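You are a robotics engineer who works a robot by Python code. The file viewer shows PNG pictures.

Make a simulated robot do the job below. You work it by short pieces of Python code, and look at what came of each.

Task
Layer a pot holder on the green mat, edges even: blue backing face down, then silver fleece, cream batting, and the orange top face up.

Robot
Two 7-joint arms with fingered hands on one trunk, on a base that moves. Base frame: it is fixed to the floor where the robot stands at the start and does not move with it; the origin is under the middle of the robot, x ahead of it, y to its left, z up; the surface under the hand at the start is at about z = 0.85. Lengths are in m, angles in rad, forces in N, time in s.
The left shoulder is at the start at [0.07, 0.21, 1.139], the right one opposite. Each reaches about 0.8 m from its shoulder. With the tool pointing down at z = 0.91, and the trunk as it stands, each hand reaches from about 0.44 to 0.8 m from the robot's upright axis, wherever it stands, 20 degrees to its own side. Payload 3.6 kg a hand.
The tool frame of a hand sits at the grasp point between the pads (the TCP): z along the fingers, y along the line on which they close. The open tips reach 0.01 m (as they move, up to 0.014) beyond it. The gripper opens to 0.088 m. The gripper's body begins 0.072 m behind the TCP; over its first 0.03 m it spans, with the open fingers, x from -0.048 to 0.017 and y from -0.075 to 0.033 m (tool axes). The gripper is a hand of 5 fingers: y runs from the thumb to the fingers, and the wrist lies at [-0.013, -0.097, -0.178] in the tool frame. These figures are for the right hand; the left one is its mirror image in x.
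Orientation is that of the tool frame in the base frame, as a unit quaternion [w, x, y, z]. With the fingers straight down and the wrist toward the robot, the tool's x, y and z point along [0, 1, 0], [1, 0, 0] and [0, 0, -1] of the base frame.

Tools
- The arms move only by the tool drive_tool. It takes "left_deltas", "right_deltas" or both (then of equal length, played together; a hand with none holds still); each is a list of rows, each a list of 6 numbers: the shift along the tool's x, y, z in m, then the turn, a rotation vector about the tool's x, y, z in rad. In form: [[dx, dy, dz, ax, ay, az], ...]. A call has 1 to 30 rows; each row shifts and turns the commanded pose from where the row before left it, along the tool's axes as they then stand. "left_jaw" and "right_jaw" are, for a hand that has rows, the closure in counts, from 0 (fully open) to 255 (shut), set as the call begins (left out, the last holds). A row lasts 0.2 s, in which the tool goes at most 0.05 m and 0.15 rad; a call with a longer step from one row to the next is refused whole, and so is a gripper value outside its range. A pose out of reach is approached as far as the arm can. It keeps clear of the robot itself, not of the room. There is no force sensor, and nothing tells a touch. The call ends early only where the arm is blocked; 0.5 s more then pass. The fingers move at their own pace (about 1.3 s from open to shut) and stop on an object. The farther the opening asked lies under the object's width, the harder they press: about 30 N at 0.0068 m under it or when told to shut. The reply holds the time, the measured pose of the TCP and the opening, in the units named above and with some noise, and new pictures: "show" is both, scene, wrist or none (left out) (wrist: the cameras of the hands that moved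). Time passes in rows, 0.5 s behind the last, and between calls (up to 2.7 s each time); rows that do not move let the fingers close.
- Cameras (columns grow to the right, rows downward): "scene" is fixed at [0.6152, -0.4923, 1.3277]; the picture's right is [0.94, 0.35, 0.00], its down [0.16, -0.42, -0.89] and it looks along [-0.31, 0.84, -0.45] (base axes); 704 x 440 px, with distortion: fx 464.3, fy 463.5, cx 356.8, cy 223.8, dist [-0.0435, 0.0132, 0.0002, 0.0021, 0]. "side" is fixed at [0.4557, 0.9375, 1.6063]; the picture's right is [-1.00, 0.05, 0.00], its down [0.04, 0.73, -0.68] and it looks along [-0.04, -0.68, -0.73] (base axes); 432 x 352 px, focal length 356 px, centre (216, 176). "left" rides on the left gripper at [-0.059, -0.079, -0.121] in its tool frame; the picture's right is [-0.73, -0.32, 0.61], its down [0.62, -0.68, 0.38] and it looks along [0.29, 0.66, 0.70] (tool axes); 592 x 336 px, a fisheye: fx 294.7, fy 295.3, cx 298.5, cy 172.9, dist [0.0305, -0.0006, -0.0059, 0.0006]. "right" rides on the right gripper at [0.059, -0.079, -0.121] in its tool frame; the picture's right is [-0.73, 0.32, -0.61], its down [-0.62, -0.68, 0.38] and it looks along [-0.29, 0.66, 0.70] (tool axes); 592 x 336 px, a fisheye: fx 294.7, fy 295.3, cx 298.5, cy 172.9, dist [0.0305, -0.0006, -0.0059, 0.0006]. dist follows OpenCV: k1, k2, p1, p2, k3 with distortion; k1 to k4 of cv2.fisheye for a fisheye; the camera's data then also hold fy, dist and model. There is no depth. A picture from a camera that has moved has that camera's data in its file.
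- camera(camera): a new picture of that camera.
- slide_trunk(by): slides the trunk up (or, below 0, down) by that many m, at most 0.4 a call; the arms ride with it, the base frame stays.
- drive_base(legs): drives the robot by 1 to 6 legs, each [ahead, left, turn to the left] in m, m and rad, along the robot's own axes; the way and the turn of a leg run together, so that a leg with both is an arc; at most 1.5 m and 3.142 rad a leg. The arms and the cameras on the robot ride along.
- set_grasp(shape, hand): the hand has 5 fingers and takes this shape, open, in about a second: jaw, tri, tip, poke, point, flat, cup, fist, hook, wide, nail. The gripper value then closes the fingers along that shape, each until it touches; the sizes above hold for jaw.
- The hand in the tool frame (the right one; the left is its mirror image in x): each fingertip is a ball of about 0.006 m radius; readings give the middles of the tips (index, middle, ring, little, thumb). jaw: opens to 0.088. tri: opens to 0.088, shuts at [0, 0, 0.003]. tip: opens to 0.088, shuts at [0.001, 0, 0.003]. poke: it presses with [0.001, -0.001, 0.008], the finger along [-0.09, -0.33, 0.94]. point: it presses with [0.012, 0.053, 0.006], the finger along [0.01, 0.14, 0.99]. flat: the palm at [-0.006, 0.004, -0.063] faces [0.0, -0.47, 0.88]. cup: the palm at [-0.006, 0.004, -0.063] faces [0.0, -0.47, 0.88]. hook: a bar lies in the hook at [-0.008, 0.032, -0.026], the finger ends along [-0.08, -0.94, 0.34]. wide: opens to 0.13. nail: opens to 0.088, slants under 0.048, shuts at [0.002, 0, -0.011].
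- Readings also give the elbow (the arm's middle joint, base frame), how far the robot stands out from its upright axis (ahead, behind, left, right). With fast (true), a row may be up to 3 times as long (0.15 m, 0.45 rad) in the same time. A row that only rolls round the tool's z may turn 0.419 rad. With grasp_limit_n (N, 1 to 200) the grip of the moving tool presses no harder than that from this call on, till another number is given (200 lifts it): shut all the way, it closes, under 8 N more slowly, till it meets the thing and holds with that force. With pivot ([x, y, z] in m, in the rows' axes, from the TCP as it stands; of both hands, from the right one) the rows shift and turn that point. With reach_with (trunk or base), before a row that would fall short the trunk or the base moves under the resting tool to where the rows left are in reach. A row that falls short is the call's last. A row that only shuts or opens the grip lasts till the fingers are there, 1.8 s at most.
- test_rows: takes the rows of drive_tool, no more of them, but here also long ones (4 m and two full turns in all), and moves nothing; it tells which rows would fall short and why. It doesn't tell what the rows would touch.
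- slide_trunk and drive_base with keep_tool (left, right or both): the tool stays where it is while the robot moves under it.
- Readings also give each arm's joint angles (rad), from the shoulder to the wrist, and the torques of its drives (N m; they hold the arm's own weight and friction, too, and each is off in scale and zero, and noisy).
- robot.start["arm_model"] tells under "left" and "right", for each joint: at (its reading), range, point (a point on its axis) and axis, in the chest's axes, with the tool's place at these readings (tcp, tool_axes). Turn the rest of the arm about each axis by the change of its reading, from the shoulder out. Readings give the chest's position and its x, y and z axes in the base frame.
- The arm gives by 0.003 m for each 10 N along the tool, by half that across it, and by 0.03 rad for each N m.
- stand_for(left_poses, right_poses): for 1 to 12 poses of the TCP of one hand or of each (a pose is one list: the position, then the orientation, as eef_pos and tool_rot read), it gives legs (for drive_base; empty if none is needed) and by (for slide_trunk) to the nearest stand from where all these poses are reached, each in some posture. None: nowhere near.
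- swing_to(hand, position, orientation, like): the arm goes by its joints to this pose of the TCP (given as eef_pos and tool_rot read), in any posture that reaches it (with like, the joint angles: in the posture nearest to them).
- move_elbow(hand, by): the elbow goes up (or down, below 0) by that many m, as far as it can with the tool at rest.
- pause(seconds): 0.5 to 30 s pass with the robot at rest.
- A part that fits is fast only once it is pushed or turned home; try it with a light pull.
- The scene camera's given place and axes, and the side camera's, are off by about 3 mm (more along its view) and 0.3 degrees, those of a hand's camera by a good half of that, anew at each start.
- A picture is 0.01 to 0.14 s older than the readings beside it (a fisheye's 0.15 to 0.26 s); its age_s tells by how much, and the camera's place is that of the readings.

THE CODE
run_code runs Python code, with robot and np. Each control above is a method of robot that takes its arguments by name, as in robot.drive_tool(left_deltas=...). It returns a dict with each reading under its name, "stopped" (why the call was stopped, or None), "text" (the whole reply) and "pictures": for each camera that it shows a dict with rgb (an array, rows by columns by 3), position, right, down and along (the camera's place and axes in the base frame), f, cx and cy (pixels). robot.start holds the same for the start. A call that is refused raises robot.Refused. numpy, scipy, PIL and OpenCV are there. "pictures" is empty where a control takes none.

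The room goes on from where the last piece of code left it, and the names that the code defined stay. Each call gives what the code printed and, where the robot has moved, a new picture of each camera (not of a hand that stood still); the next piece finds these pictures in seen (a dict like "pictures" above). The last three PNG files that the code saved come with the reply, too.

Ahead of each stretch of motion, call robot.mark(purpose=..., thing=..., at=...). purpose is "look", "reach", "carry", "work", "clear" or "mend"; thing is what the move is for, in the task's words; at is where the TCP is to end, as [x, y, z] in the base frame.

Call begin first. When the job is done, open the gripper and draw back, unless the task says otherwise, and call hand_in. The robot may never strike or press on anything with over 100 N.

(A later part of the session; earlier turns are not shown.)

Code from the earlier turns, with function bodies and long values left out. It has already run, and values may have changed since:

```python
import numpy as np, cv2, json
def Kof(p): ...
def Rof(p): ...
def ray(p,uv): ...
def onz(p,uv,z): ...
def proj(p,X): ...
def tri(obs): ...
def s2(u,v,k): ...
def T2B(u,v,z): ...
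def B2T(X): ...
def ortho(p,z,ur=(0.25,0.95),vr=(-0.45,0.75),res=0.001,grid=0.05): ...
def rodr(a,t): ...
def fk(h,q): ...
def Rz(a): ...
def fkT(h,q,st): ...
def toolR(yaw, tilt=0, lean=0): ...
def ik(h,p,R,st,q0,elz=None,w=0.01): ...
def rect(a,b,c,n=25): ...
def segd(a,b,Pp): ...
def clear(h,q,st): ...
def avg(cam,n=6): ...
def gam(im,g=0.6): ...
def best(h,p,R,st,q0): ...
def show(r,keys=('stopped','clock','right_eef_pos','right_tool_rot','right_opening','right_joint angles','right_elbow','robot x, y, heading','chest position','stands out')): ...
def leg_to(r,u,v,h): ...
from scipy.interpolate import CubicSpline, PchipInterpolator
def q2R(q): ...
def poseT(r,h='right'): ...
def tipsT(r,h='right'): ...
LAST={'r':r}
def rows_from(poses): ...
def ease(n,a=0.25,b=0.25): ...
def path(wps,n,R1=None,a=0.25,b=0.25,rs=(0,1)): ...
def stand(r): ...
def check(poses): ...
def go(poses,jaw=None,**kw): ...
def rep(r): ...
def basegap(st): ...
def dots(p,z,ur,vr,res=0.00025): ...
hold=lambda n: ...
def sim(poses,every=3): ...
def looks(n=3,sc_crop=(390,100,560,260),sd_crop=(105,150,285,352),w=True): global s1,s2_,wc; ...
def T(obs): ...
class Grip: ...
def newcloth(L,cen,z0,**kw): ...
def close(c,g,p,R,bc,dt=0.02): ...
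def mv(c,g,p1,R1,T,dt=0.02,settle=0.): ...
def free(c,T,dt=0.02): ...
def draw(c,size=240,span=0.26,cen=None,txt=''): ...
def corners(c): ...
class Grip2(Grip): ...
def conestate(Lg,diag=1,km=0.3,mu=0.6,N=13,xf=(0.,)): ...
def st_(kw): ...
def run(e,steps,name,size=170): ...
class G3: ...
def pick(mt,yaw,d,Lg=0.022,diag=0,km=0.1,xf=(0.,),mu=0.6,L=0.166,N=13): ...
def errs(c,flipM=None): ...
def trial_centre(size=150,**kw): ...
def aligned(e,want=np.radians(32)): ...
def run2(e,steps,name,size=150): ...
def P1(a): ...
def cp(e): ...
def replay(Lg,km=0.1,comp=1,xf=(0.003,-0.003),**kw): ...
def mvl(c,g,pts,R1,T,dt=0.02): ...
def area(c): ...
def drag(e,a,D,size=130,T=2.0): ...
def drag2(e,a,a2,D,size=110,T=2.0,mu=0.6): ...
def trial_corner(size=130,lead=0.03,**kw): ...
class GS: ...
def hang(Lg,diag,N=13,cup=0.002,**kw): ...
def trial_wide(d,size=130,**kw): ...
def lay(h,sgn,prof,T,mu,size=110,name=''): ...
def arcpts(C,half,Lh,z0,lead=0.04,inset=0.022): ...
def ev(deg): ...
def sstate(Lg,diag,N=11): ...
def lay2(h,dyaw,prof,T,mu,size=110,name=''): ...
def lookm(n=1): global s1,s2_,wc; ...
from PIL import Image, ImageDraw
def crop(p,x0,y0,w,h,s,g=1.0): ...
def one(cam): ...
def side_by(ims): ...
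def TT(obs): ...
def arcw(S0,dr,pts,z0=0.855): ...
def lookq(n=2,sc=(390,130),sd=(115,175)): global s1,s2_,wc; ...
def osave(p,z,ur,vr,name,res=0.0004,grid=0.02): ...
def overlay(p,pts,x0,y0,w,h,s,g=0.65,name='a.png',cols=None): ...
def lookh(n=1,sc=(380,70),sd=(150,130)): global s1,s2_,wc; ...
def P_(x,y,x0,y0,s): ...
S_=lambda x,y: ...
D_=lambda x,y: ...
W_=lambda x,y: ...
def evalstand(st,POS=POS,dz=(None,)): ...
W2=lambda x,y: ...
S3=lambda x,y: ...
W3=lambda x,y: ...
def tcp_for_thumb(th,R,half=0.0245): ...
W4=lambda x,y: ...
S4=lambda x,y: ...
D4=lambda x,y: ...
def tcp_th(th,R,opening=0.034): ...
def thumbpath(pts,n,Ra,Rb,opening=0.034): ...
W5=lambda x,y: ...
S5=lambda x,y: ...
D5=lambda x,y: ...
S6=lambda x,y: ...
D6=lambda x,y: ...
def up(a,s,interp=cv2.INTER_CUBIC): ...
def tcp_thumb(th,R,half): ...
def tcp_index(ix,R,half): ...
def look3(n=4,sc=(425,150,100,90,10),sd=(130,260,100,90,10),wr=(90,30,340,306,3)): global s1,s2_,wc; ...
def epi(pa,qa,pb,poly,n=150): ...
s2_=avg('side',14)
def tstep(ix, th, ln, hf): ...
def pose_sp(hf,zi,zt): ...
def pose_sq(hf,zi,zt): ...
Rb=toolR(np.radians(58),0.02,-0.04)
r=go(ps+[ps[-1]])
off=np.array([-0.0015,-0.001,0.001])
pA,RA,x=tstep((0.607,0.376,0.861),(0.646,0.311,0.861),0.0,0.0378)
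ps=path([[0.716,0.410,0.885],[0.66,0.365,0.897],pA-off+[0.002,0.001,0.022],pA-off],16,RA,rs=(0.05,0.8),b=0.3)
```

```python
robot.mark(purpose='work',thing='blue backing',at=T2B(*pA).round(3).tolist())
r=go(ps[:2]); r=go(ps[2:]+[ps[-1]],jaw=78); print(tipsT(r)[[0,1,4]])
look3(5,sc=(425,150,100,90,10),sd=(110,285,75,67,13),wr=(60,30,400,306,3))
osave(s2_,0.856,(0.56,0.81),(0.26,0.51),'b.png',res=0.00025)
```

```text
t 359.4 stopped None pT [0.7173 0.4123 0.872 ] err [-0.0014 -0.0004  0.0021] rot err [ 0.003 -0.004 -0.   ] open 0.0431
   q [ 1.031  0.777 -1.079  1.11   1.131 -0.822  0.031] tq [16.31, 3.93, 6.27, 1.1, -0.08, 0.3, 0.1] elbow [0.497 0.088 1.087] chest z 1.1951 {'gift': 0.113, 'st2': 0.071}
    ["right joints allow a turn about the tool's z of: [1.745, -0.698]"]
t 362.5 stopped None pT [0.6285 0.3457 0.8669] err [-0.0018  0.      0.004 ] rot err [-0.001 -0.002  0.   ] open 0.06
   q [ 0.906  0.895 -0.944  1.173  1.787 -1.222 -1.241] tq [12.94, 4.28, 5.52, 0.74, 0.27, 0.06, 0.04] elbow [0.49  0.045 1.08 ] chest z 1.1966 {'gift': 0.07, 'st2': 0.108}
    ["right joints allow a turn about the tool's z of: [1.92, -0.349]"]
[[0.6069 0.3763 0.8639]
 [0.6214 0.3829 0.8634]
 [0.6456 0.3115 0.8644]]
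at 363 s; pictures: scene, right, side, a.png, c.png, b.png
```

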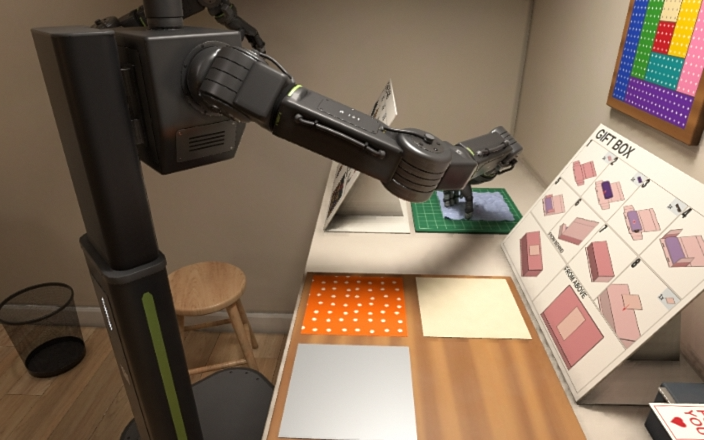

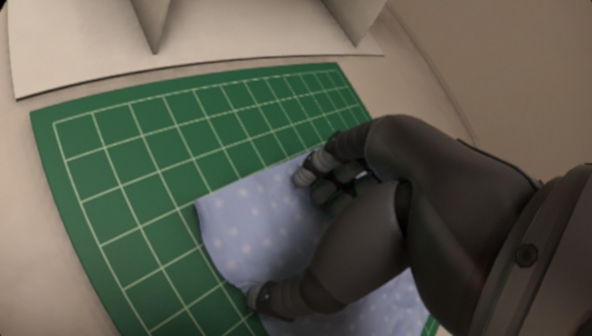

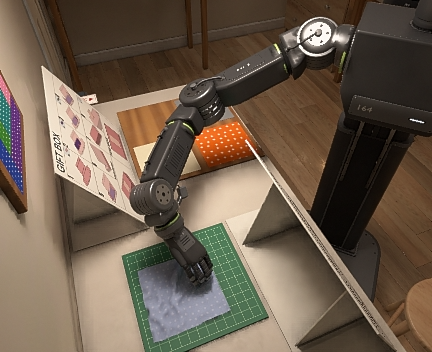

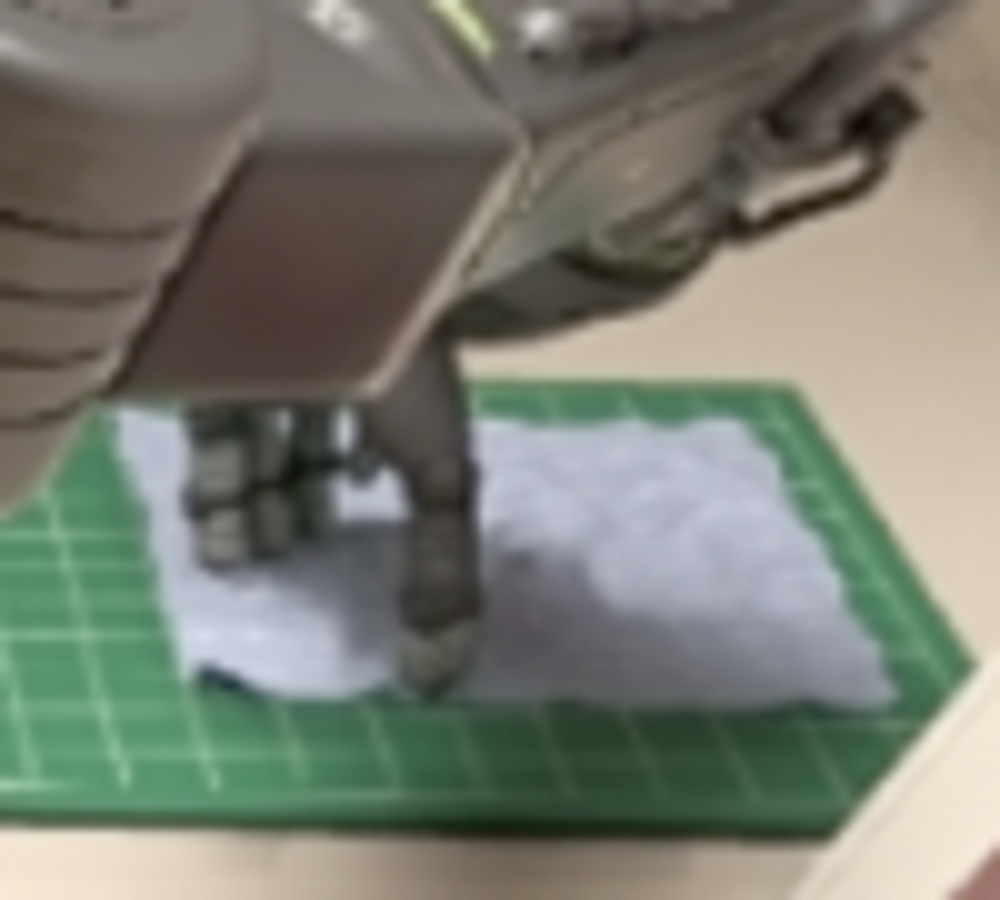

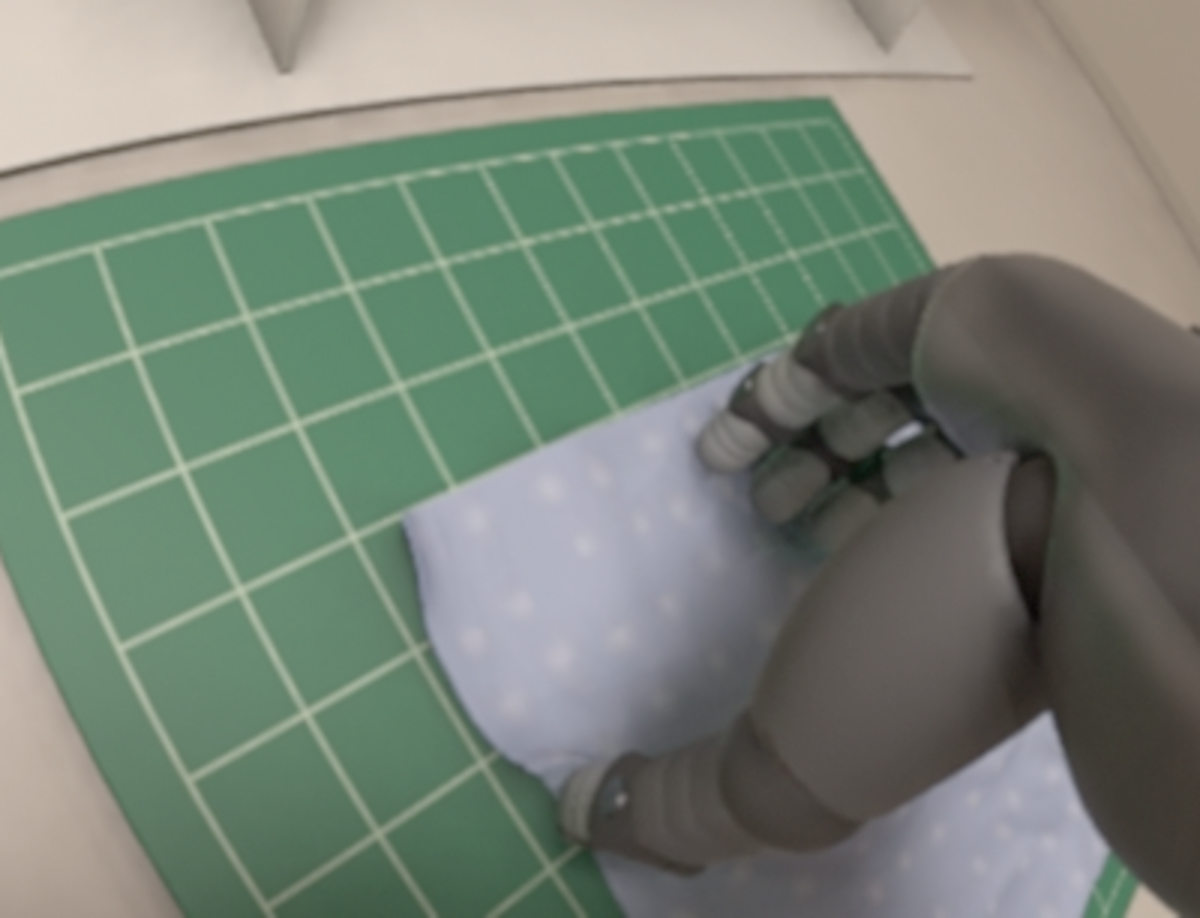

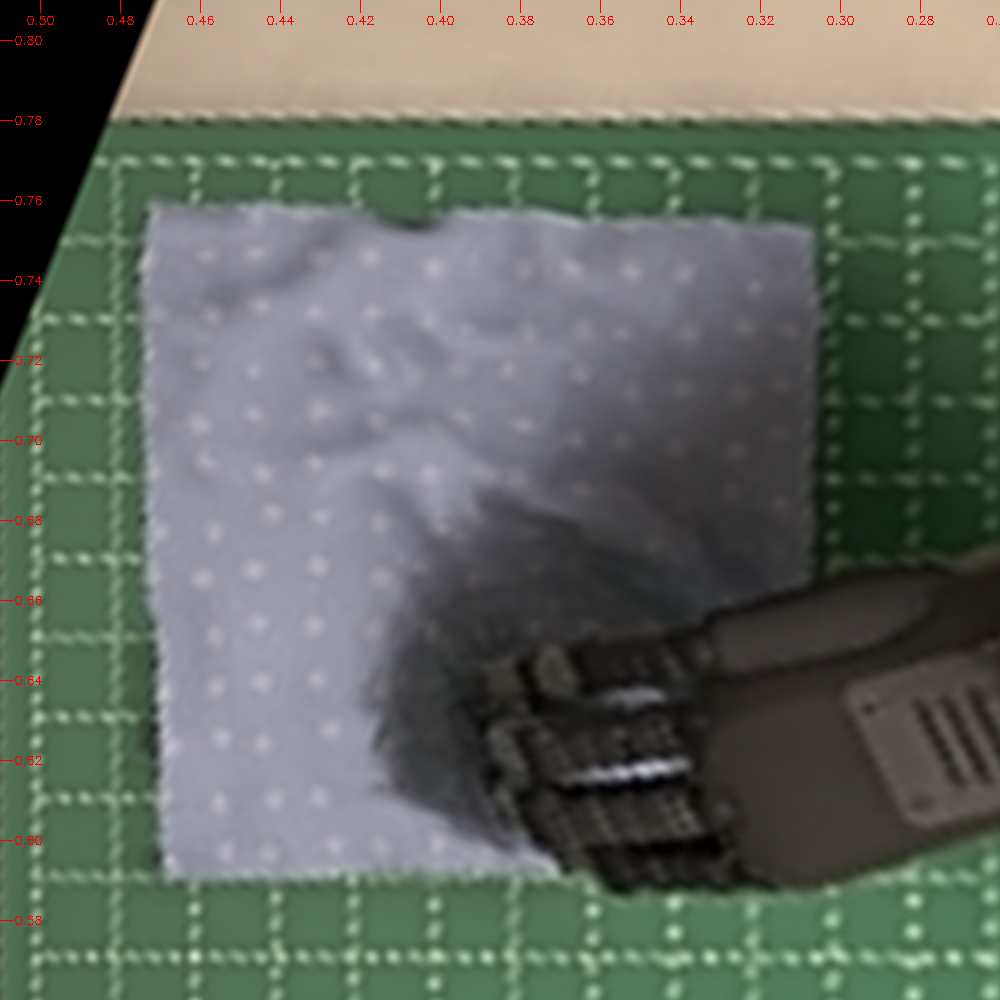

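```python
s1=avg('scene',10)
osave(s1,0.861,(0.29,0.70),(-0.33,0.10),'a.png',res=0.00045)
R45=toolR(np.radians(45),0.0)
ps=path([[0.628,0.343,0.90],[0.60,0.22,0.94],[0.53,0.0,0.94],[0.478,-0.137,0.90],[0.478,-0.137,0.87]],30,R45,rs=(0.02,0.85))
check(ps); sim(ps,3)
```

```text
max step 0.0263 0.067
every row is in reach
right fingertips at the last pose, as now bent (base frame): [[0.509, 0.057, 0.87], [0.522, 0.05, 0.87], [0.534, 0.045, 0.873], [0.546, 0.04, 0.884], [0.48, -0.012, 0.871]]
[0.63 0.35 0.88] e0.000 m0.36 g0.07 s0.11
[0.62 0.33 0.92] e0.000 m0.42 g0.09 s0.12
[0.61 0.25 0.94] e0.000 m0.53 g0.10 s0.10
[0.59 0.18 0.94] e0.000 m0.63 g0.10 s0.14
[0.57 0.1  0.94] e0.000 m0.48 g0.12 s0.17
[0.54 0.03 0.94] e0.000 m0.38 g0.15 s0.22
[ 0.51 -0.05  0.94] e0.000 m0.21 g0.17 s0.26
[ 0.49 -0.11  0.92] e0.000 m0.08 g0.18 s0.26
[ 0.48 -0.14  0.89] e0.000 m0.10 g0.18 s0.26
[ 0.48 -0.14  0.87] e0.000 m0.12 g0.18 s0.26
at 363 s; pictures: scene, side, a.png
```

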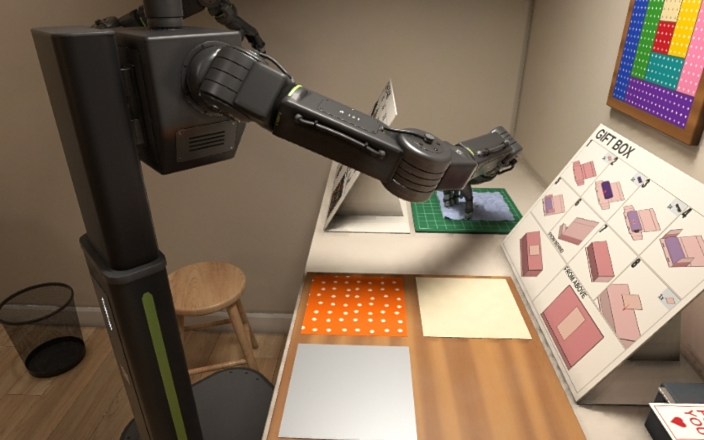

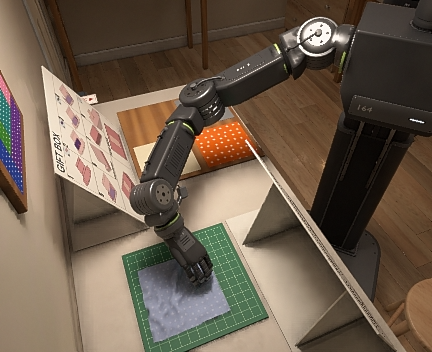

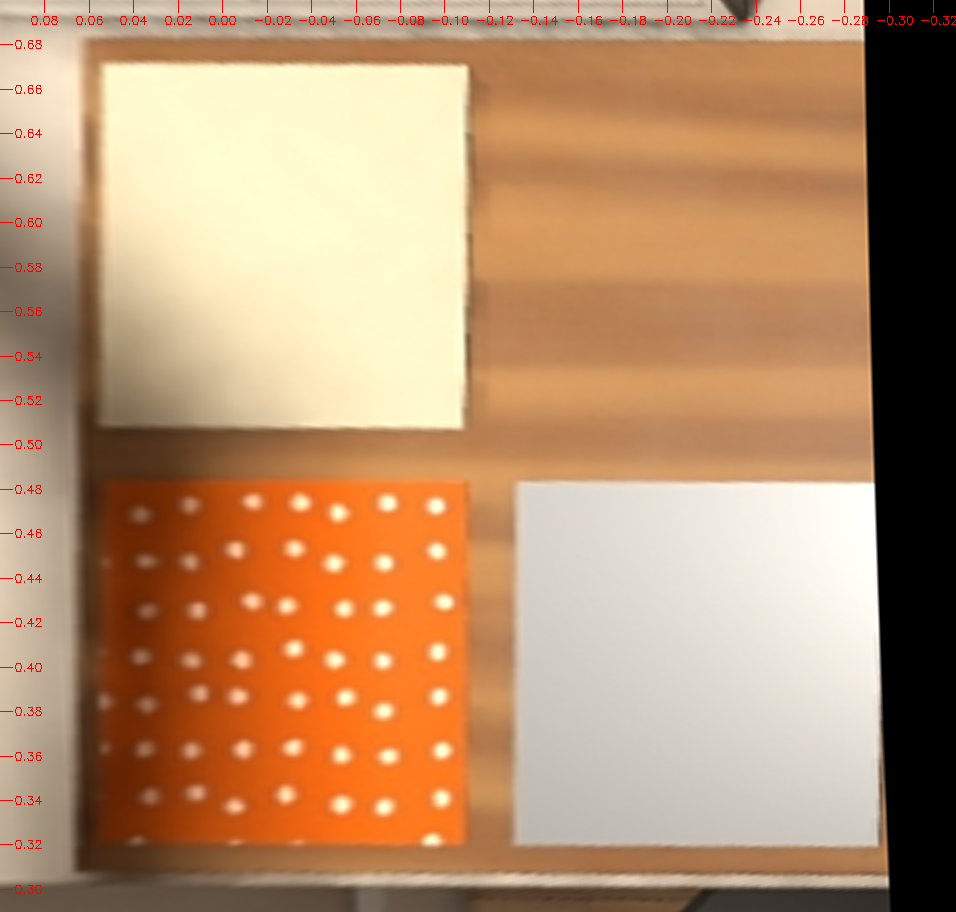

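```python
from scipy.optimize import minimize, minimize_scalar
SZ=0.166; HD=0.014   # hitch distance from tip
g=(np.arange(12)+0.5)/12*SZ
GX,GY=np.meshgrid(g,g); Pm=np.c_[-(GX+GY).ravel()/np.sqrt(2)+HD,(GX-GY).ravel()/np.sqrt(2)]
Pm=Pm[np.linalg.norm(Pm,axis=1)>0.06]
# turning rate as function of pull angle
def rate(al):
    v=np.array([np.cos(al),np.sin(al)])
    f=lambda w:np.linalg.norm(v+w*np.c_[-Pm[:,1],Pm[:,0]],axis=1).sum()
    return minimize_scalar(f,bounds=(-12,12),method='bounded').x
ALS=np.radians(np.arange(-100,101,5)); RATE=np.array([rate(a) for a in ALS]); print((np.sin(ALS)/RATE)[21:32].round(3))
OUT=np.array([[HD,0],[HD-SZ/2**.5,SZ/2**.5],[HD-SZ*2**.5,0],[HD-SZ/2**.5,-SZ/2**.5]])
EDG=np.concatenate([OUT[i]+np.linspace(0,1,9)[:,None]*(OUT[(i+1)%4]-OUT[i]) for i in range(4)])
def curve(W,n=120):
    W=np.array(W); L=np.r_[0,np.cumsum(np.linalg.norm(np.diff(W,axis=0),axis=1))]
    return CubicSpline(L,W,bc_type='natural')(np.linspace(0,L[-1],n))
def trail(C,th0,k=1.0):
    th=[th0];al=[]
    for d in np.diff(C,axis=0):
        a=np.arctan2(d[1],d[0])-th[-1]; al.append(a); th.append(th[-1]+k*np.interp(a,ALS,RATE)*np.linalg.norm(d))
    return np.array(th),np.array(al)
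def margins(C,th):
    c,s=np.cos(th)[:,None],np.sin(th)[:,None]
    U_=C[:,:1]+c*EDG[:,0]-s*EDG[:,1]; V_=C[:,1:]+s*EDG[:,0]+c*EDG[:,1]
    def box(du,dv): return np.where((du>0)&(dv>0),np.hypot(du,dv),np.maximum(du,dv)).min()
    return box(0.697-U_,V_-0.195), box(U_-0.50,np.abs(V_-0.33)-0.002), box(U_-0.51,0.25-V_)
def plan(P0,th0,PE,thE,x0,amax=45,w=0.5):
    def cost(x):
        C=curve([P0]+list(x.reshape(-1,2))+[PE]); th,al=trail(C,th0); g_,f_,p_=margins(C,th)
        d=np.diff(C,axis=0); hd=np.unwrap(np.arctan2(d[:,1],d[:,0]))
        return 4e3*max(0,0.010-g_)**2*10+4e3*max(0,0.012-f_)**2*10+4e3*max(0,-p_)**2*0.5+30*(th[-1]-thE)**2+20*(np.maximum(np.abs(al)-np.radians(amax),0)**2).mean()*10+w*(np.diff(hd)**2).sum()+0.3*np.linalg.norm(d,axis=1).sum()
    best_=None
    for tr in range(3):
        s=minimize(cost,np.array(x0).ravel() if best_ is None else best_.x+np.random.randn(len(best_.x))*0.003,method='Nelder-Mead',options=dict(maxfev=1500,adaptive=True,xatol=1e-4,fatol=1e-5))
        if best_ is None or s.fun<best_.fun: best_=s
    W=np.array([P0]+list(best_.x.reshape(-1,2))+[PE]); C=curve(W); th,al=trail(C,th0)
    print(best_.fun,W.round(3).tolist(),'end',np.degrees(th[-1]).round(1),'margins',np.round(margins(C,th),3),'pull',np.degrees([al.min(),al.max()]).round(0))
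    return W,C,th
def drawplan(C,th,name):
    im=Image.new('RGB',(900,560),'white'); d=ImageDraw.Draw(im); f=lambda u,v:((0.55-v)*1000,(0.83-u)*1000)
    def rect_(u0,u1,v0,v1,c): d.polygon([f(u0,v0),f(u0,v1),f(u1,v1),f(u1,v0)],outline=c)
    rect_(0.522,0.781,0.253,0.512,'green'); rect_(0.308,0.683,-0.308,0.073,'brown'); rect_(0.697,0.8,-0.222,0.195,'red'); rect_(0.325,0.51,0.25,0.55,'gray'); d.line([f(0.37,0.33),f(0.5,0.33)],fill='red',width=3); rect_(0.59,0.756,0.305,0.47,'blue'); rect_(0.507,0.673,-0.107,0.058,'orange');rect_(0.319,0.484,-0.107,0.058,'orange')
    for i in list(range(0,len(C),12))+[len(C)-1]:
        R=np.array([[np.cos(th[i]),-np.sin(th[i])],[np.sin(th[i]),np.cos(th[i])]]); d.polygon([f(*p) for p in C[i]+OUT@R.T],outline=(150,150,150))
    d.line([f(*p) for p in C],fill='black',width=2); im.save(name)
PE=np.array([0.758,0.471])-HD*ev(45.5)[:2]
W,C,th=plan(np.array([0.484,-0.133])-HD*ev(45)[:2],np.radians(45),PE,np.radians(45.5),[(0.54,-0.02),(0.58,0.15),(0.62,0.32),(0.68,0.42)])
drawplan(C,th,'a.png')
```

```text
[0.129 0.129 0.129 0.129 0.129 0.129 0.129 0.129 0.13  0.131 0.133]
7.464543554938257 [[0.474, -0.143], [0.544, -0.022], [0.563, 0.16], [0.608, 0.341], [0.681, 0.417], [0.748, 0.461]] end 46.2 margins [ 0.009  0.001 -0.036] pull [-21.  19.]
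at 363 s; pictures: a.png
```

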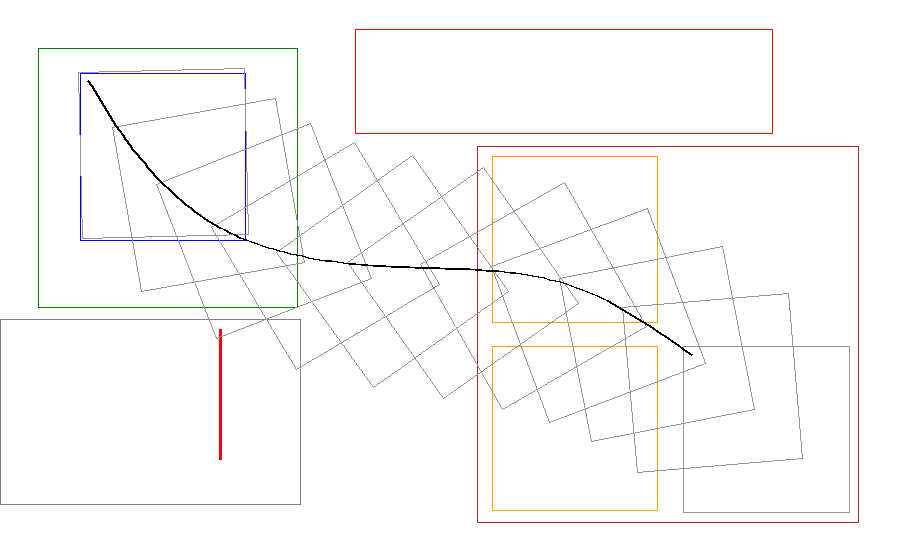

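```python
EDG=np.concatenate([OUT[i]+np.linspace(0,1,21)[:,None]*(OUT[(i+1)%4]-OUT[i]) for i in range(4)])
def margins(C,th):
    c,s=np.cos(th)[:,None],np.sin(th)[:,None]
    U_=C[:,:1]+c*EDG[:,0]-s*EDG[:,1]; V_=C[:,1:]+s*EDG[:,0]+c*EDG[:,1]
    def box(du,dv): return np.where((du>0)&(dv>0),np.hypot(du,dv),np.maximum(du,dv)).min()
    return box(0.697-U_,V_-0.195), box(U_-0.50,0.328-V_), box(U_-0.51,0.25-V_)
np.random.seed(0)
W,C,th=plan(np.array([0.484,-0.133])-HD*ev(45)[:2],np.radians(45),PE,np.radians(45.5),[(0.55,-0.02),(0.575,0.15),(0.595,0.28),(0.625,0.37),(0.665,0.43)],amax=50,w=0.3)
drawplan(C,th,'a.png')
```

```text
7.536530848070905 [[0.474, -0.143], [0.546, -0.014], [0.555, 0.167], [0.584, 0.281], [0.66, 0.361], [0.706, 0.451], [0.748, 0.461]] end 47.6 margins [ 0.001  0.005 -0.03 ] pull [-45.  21.]
at 363 s; pictures: a.png
```

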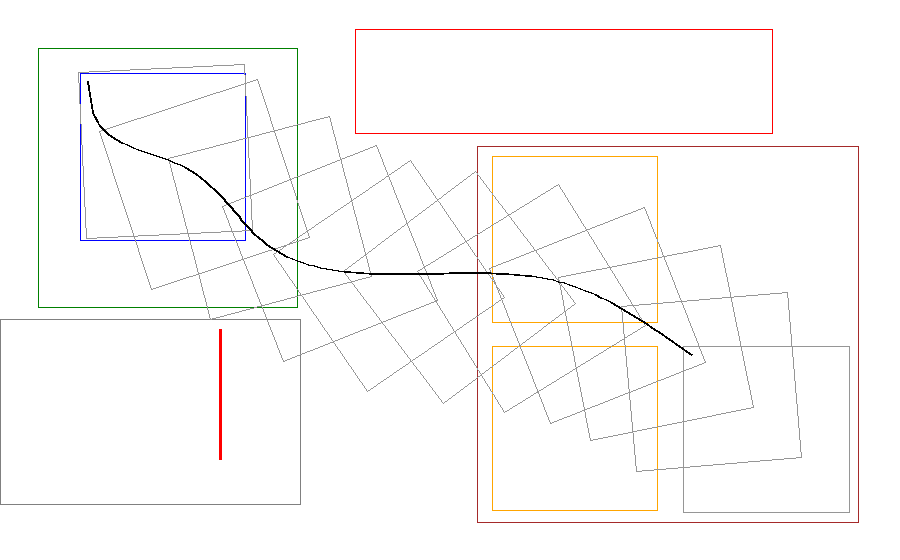

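```python
st=stand(LAST['r'])
for y_,tl in ((45,-0.12),(35,-0.12),(55,-0.12),(45,-0.06)):
    R=toolR(np.radians(y_),tl)
    grv=np.array([0.484,-0.133,0.864])+0.008*ev(45)
    p=grv-R@np.array([-0.0019,0.022,0.003])
    ps=path([[0.628,0.343,0.90],[0.60,0.22,0.94],[0.53,0.0,0.94],p+[0,0,0.03],p],28,R,rs=(0.02,0.85))
    ps+=[(p-0.03*ev(45)+[0,0,0.02],R)]
    t=robot.test_rows(right_deltas=rows_from(ps))['text']
    q=np.array(LAST['r']['right_joint angles'])
    for p_,R_ in ps[::3]+[ps[-2]]: q,e,mg,pts=best('right',p_,R_,st,q)
    print(y_,tl,t.split('\n')[0][:200],q.round(2),round(e,4),pts[3].round(2))
```

```text
45 -0.12 every row is in reach [ 1.1   2.37 -2.04  1.94  2.5  -0.37 -1.31] 0.0 [ 0.23 -0.22  1.28]
35 -0.12 every row is in reach [ 1.03  2.37 -2.04  2.    2.48 -0.22 -1.13] 0.0 [ 0.24 -0.21  1.29]
55 -0.12 every row is in reach [ 1.14  2.35 -2.03  1.87  2.5  -0.52 -1.46] 0.0 [ 0.24 -0.22  1.27]
45 -0.06 every row is in reach [ 1.19  2.42 -2.08  1.92  2.51 -0.41 -1.37] 0.0 [ 0.22 -0.22  1.26]
at 363 s; pictures: scene, side
```

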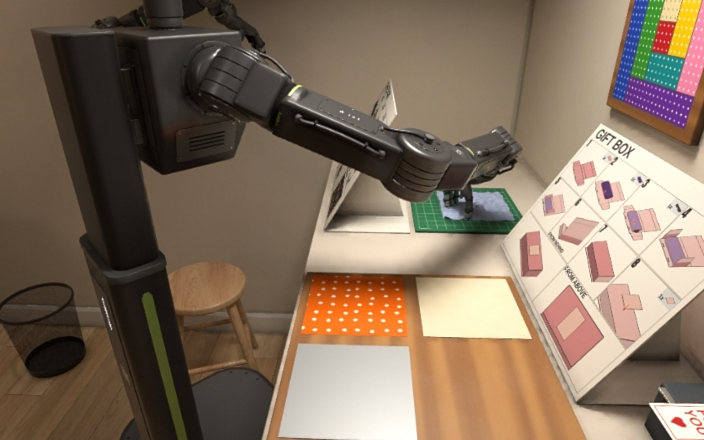

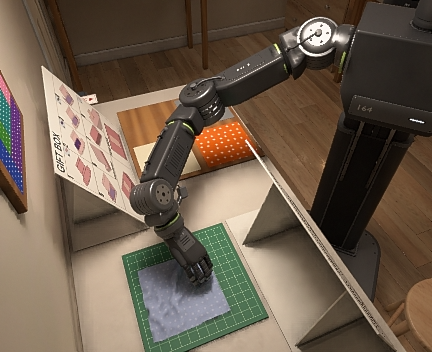

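```python
import inspect
s1=avg('scene',4); s2_=avg('side',4)
crop(s1,0,0,704,440,2,0.8).save('a.png'); crop(s2_,0,0,432,352,3,0.8).save('b.png')
osave(s1,0.858,(0.28,0.84),(-0.34,0.56),'c.png',res=0.0008,grid=0.05)
print(LAST['r']['text'])
```

```text
clock: 362.5
left_eef_pos: [-0.1872, 0.7293, 1.1578]
left_tool_rot: [-0.001, 0.231, 0.973, -0.001]
left_opening: 0.0879
left_shape: jaw
left_fingertips: [[-0.0047, 0.0484, 0.0016], [0.0081, 0.0497, 0.0029], [0.0235, 0.0508, 0.0], [0.0361, 0.0492, -0.0159], [-0.0003, -0.0503, 0.0011]]
left_joint angles: [0.021, 1.609, 0.452, 2.121, 1.506, -1.407, 0.576]
left_joint torques: [2.75, 13.88, 6.52, -0.94, -0.22, 0.37, 0.13]
left_elbow: [-0.4657, 0.4909, 1.2208]
right_eef_pos: [0.4845, 0.529, 0.8669]
right_tool_rot: [0.0, -0.388, 0.922, 0.002]
right_opening: 0.06
right_shape: jaw
right_fingertips: [[0.0054, 0.037, 0.0031], [-0.0105, 0.0363, 0.0037], [-0.0224, 0.0365, -0.0006], [-0.0361, 0.0377, -0.0106], [0.0003, -0.0383, 0.0024]]
right_joint angles: [0.906, 0.895, -0.944, 1.173, 1.787, -1.222, -1.241]
right_joint torques: [12.94, 4.28, 5.52, 0.74, 0.27, 0.06, 0.04]
right_elbow: [0.4494, 0.1999, 1.0797]
right joints allow a turn about the tool's z of: [1.92, -0.349]
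trunk travel left (down, up): [-0.732, 0.208]
robot x, y, heading: [-0.0514, 0.1772, 1.104]
stands out: [0.611, 0.267, 0.583, 0.508]
chest position: [-0.0483, 0.179, 1.1966]
chest axes: [[0.4519, 0.892, -0.0019], [-0.8921, 0.4519, -0.0003], [0.0006, 0.0019, 1.0]]
at 363 s; pictures: a.png, b.png, c.png
```

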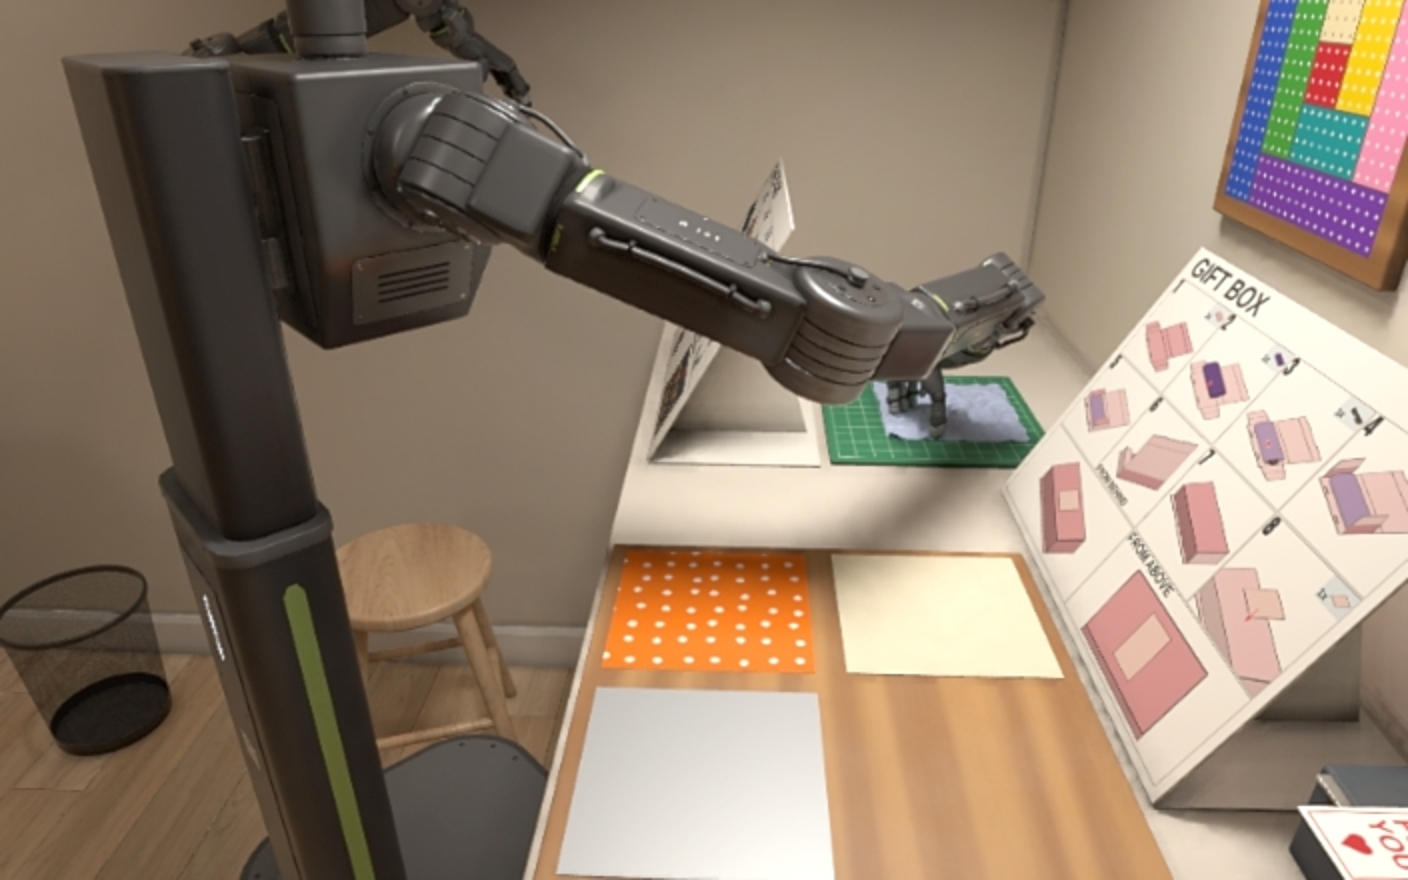

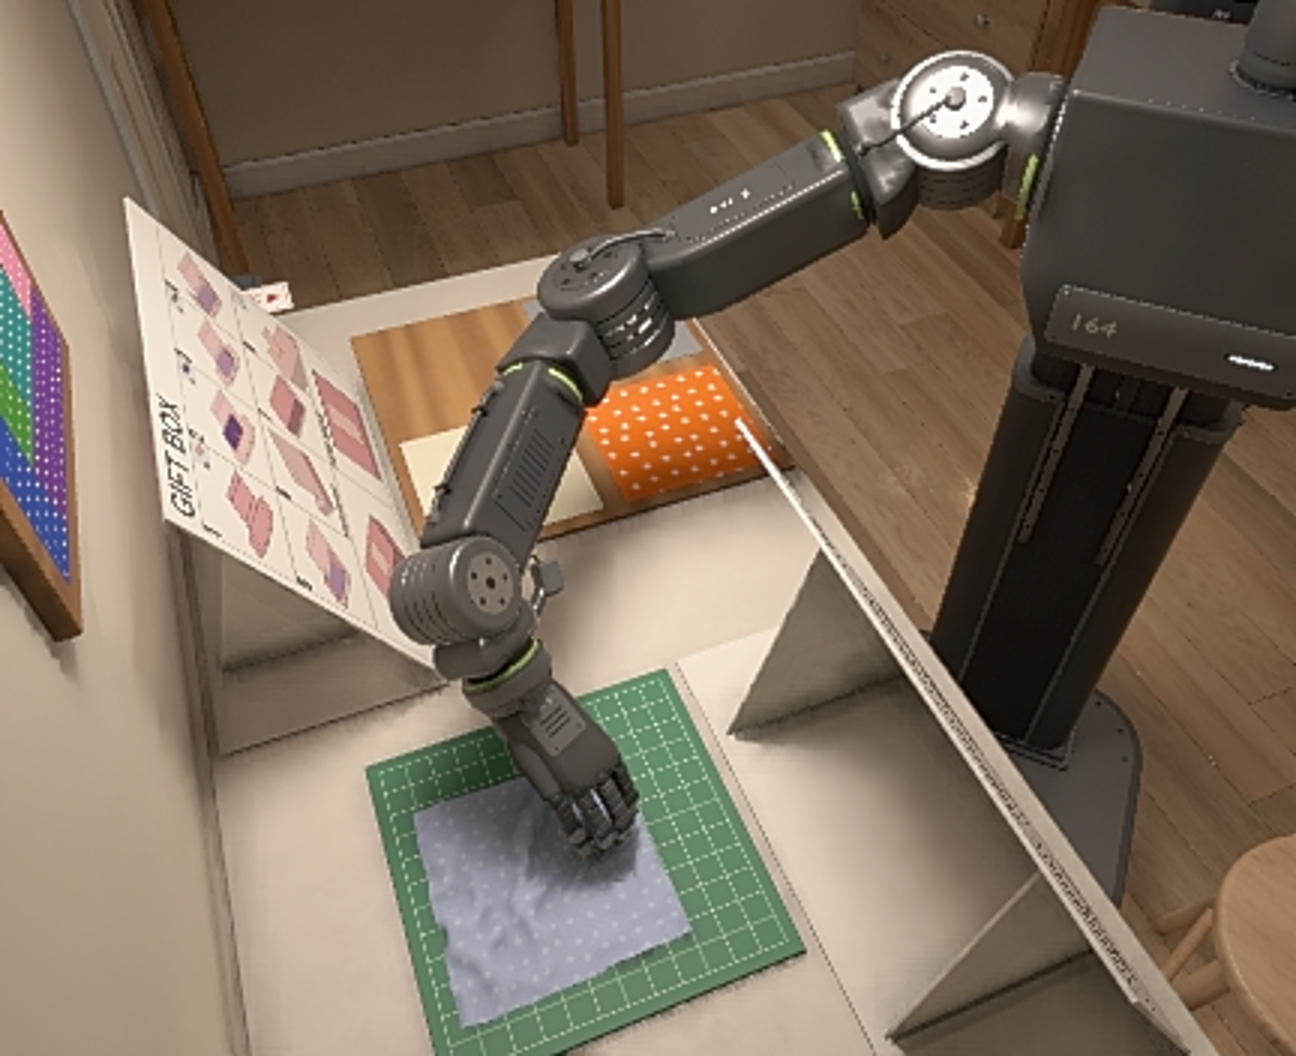

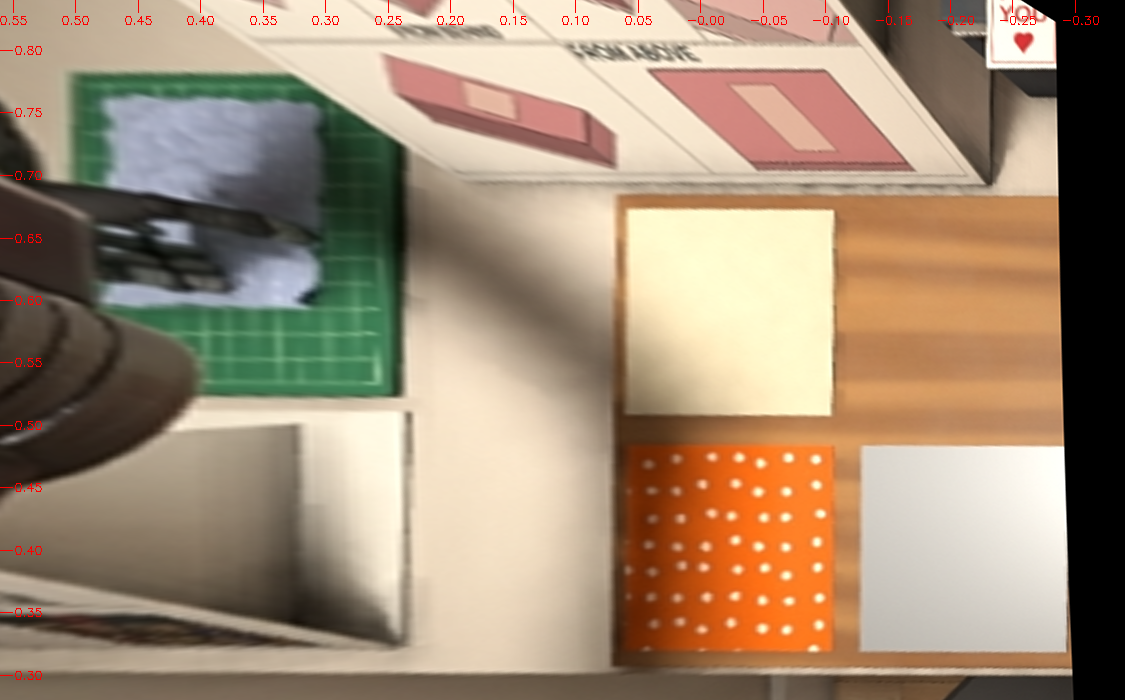

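```python
R=toolR(np.radians(45),-0.12)
p=np.array([0.484,-0.133,0.864])+0.008*ev(45)-R@np.array([-0.0019,0.022,0.003])
print(p)
ps=path([[0.628,0.343,0.90],[0.60,0.22,0.94],[0.53,0.0,0.94],p+[0.002,0.008,0.035],p+[0,0,0.014]],24,R,rs=(0.02,0.85))
check(ps); sim(ps,2)
osave(s1,0.858,(0.42,0.56),(-0.20,-0.06),'a.png',res=0.0002,grid=0.01)
osave(s2_,0.858,(0.42,0.56),(-0.20,-0.06),'b.png',res=0.0002,grid=0.01)
```

```text
[ 0.4731 -0.1412  0.8696]
max step 0.0321 0.084
every row is in reach
right fingertips at the last pose, as now bent (base frame): [[0.505, 0.051, 0.88], [0.518, 0.044, 0.88], [0.53, 0.039, 0.883], [0.543, 0.036, 0.893], [0.477, -0.018, 0.89]]
[0.63 0.35 0.87] e0.000 m0.36 g0.07 s0.11
[0.63 0.34 0.9 ] e0.000 m0.40 g0.09 s0.11
[0.62 0.29 0.93] e0.000 m0.46 g0.10 s0.10
[0.6  0.23 0.94] e0.000 m0.52 g0.10 s0.11
[0.59 0.17 0.94] e0.000 m0.59 g0.10 s0.13
[0.57 0.11 0.94] e0.000 m0.50 g0.12 s0.16
[0.55 0.05 0.94] e0.000 m0.42 g0.14 s0.20
[ 0.53 -0.01  0.94] e0.000 m0.31 g0.16 s0.25
[ 0.5  -0.07  0.93] e0.000 m0.19 g0.18 s0.26
[ 0.48 -0.12  0.92] e0.000 m0.14 g0.19 s0.26
[ 0.47 -0.14  0.89] e0.000 m0.15 g0.19 s0.26
[ 0.47 -0.14  0.88] e0.000 m0.17 g0.18 s0.26
at 363 s; pictures: scene, side, a.png, b.png
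```

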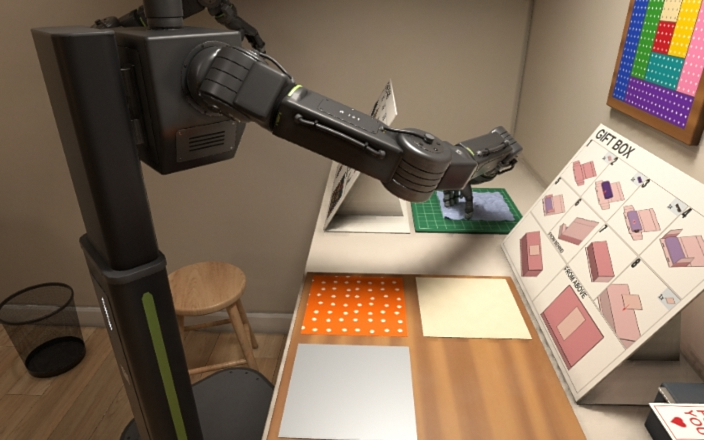

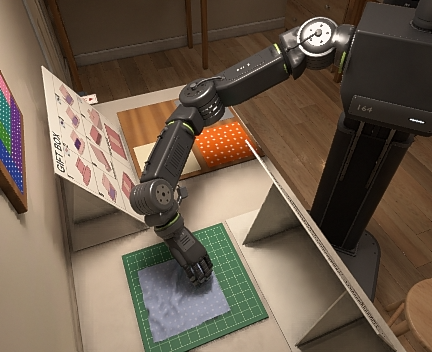

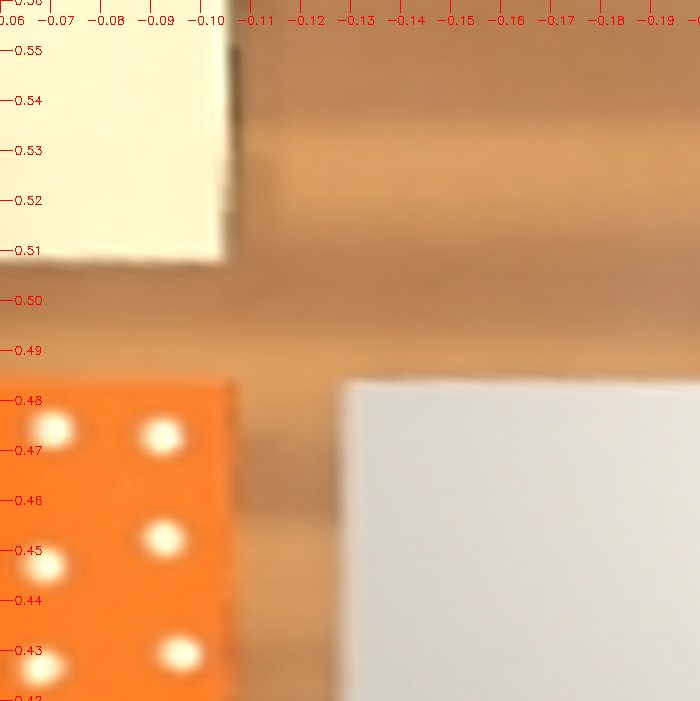

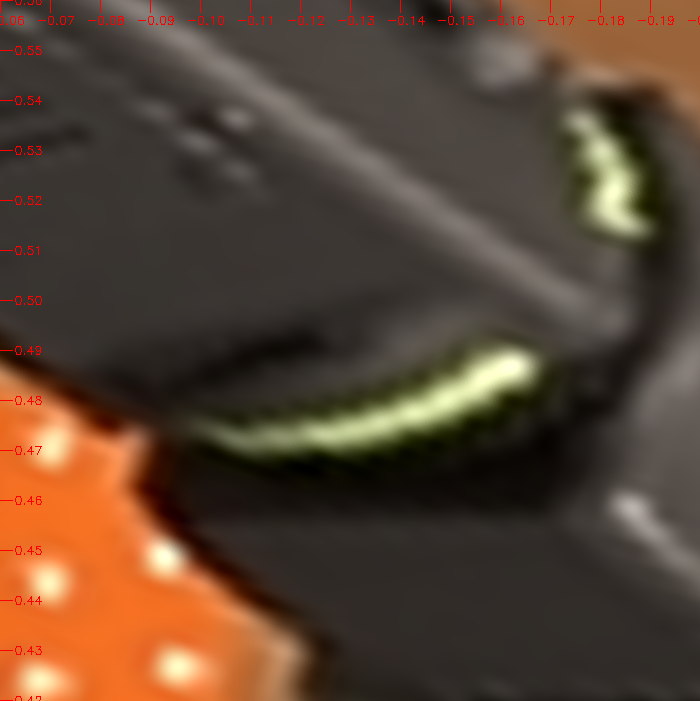

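```python
robot.mark(purpose='reach',thing='silver fleece',at=T2B(*p).round(3).tolist())
ps=path([[0.628,0.343,0.90],[0.60,0.22,0.94],[0.53,0.0,0.94],p+[0.002,0.008,0.04],p+[0,0,0.022]],22,R,rs=(0.02,0.85))
r=go(ps)
print(tipsT(r).round(4)); print(r['right_joint angles'],r['right_elbow'])
look3(4,sc=(340,290,130,110,7),sd=(150,80,100,90,10),wr=(90,30,340,306,3))
```

```text
t 368.1 stopped None pT [ 0.4722 -0.1426  0.8939] err [-0.0009 -0.0014  0.0023] rot err [ 0.004  0.004 -0.   ] open 0.06
   q [ 1.157  2.468 -1.969  1.972  2.297 -0.494 -1.122] tq [-6.36, 3.86, 5.02, -1.16, 0.24, 0.12, 0.06] elbow [ 0.208 -0.218  1.274] chest z 1.1941 {'gift': 0.191, 'st2': 0.26}
    ["right joints allow a turn about the tool's z of: [1.047, -2.618]"]
[[ 0.4941 -0.1131  0.8863]
 [ 0.5035 -0.1241  0.8861]
 [ 0.5137 -0.1328  0.8899]
 [ 0.5251 -0.1408  0.8996]
 [ 0.4449 -0.1695  0.8963]]
[1.157, 2.468, -1.969, 1.972, 2.297, -0.494, -1.122] [0.2667, -0.1397, 1.2744]
at 368 s; pictures: scene, right, side, a.png, b.png, c.png
```

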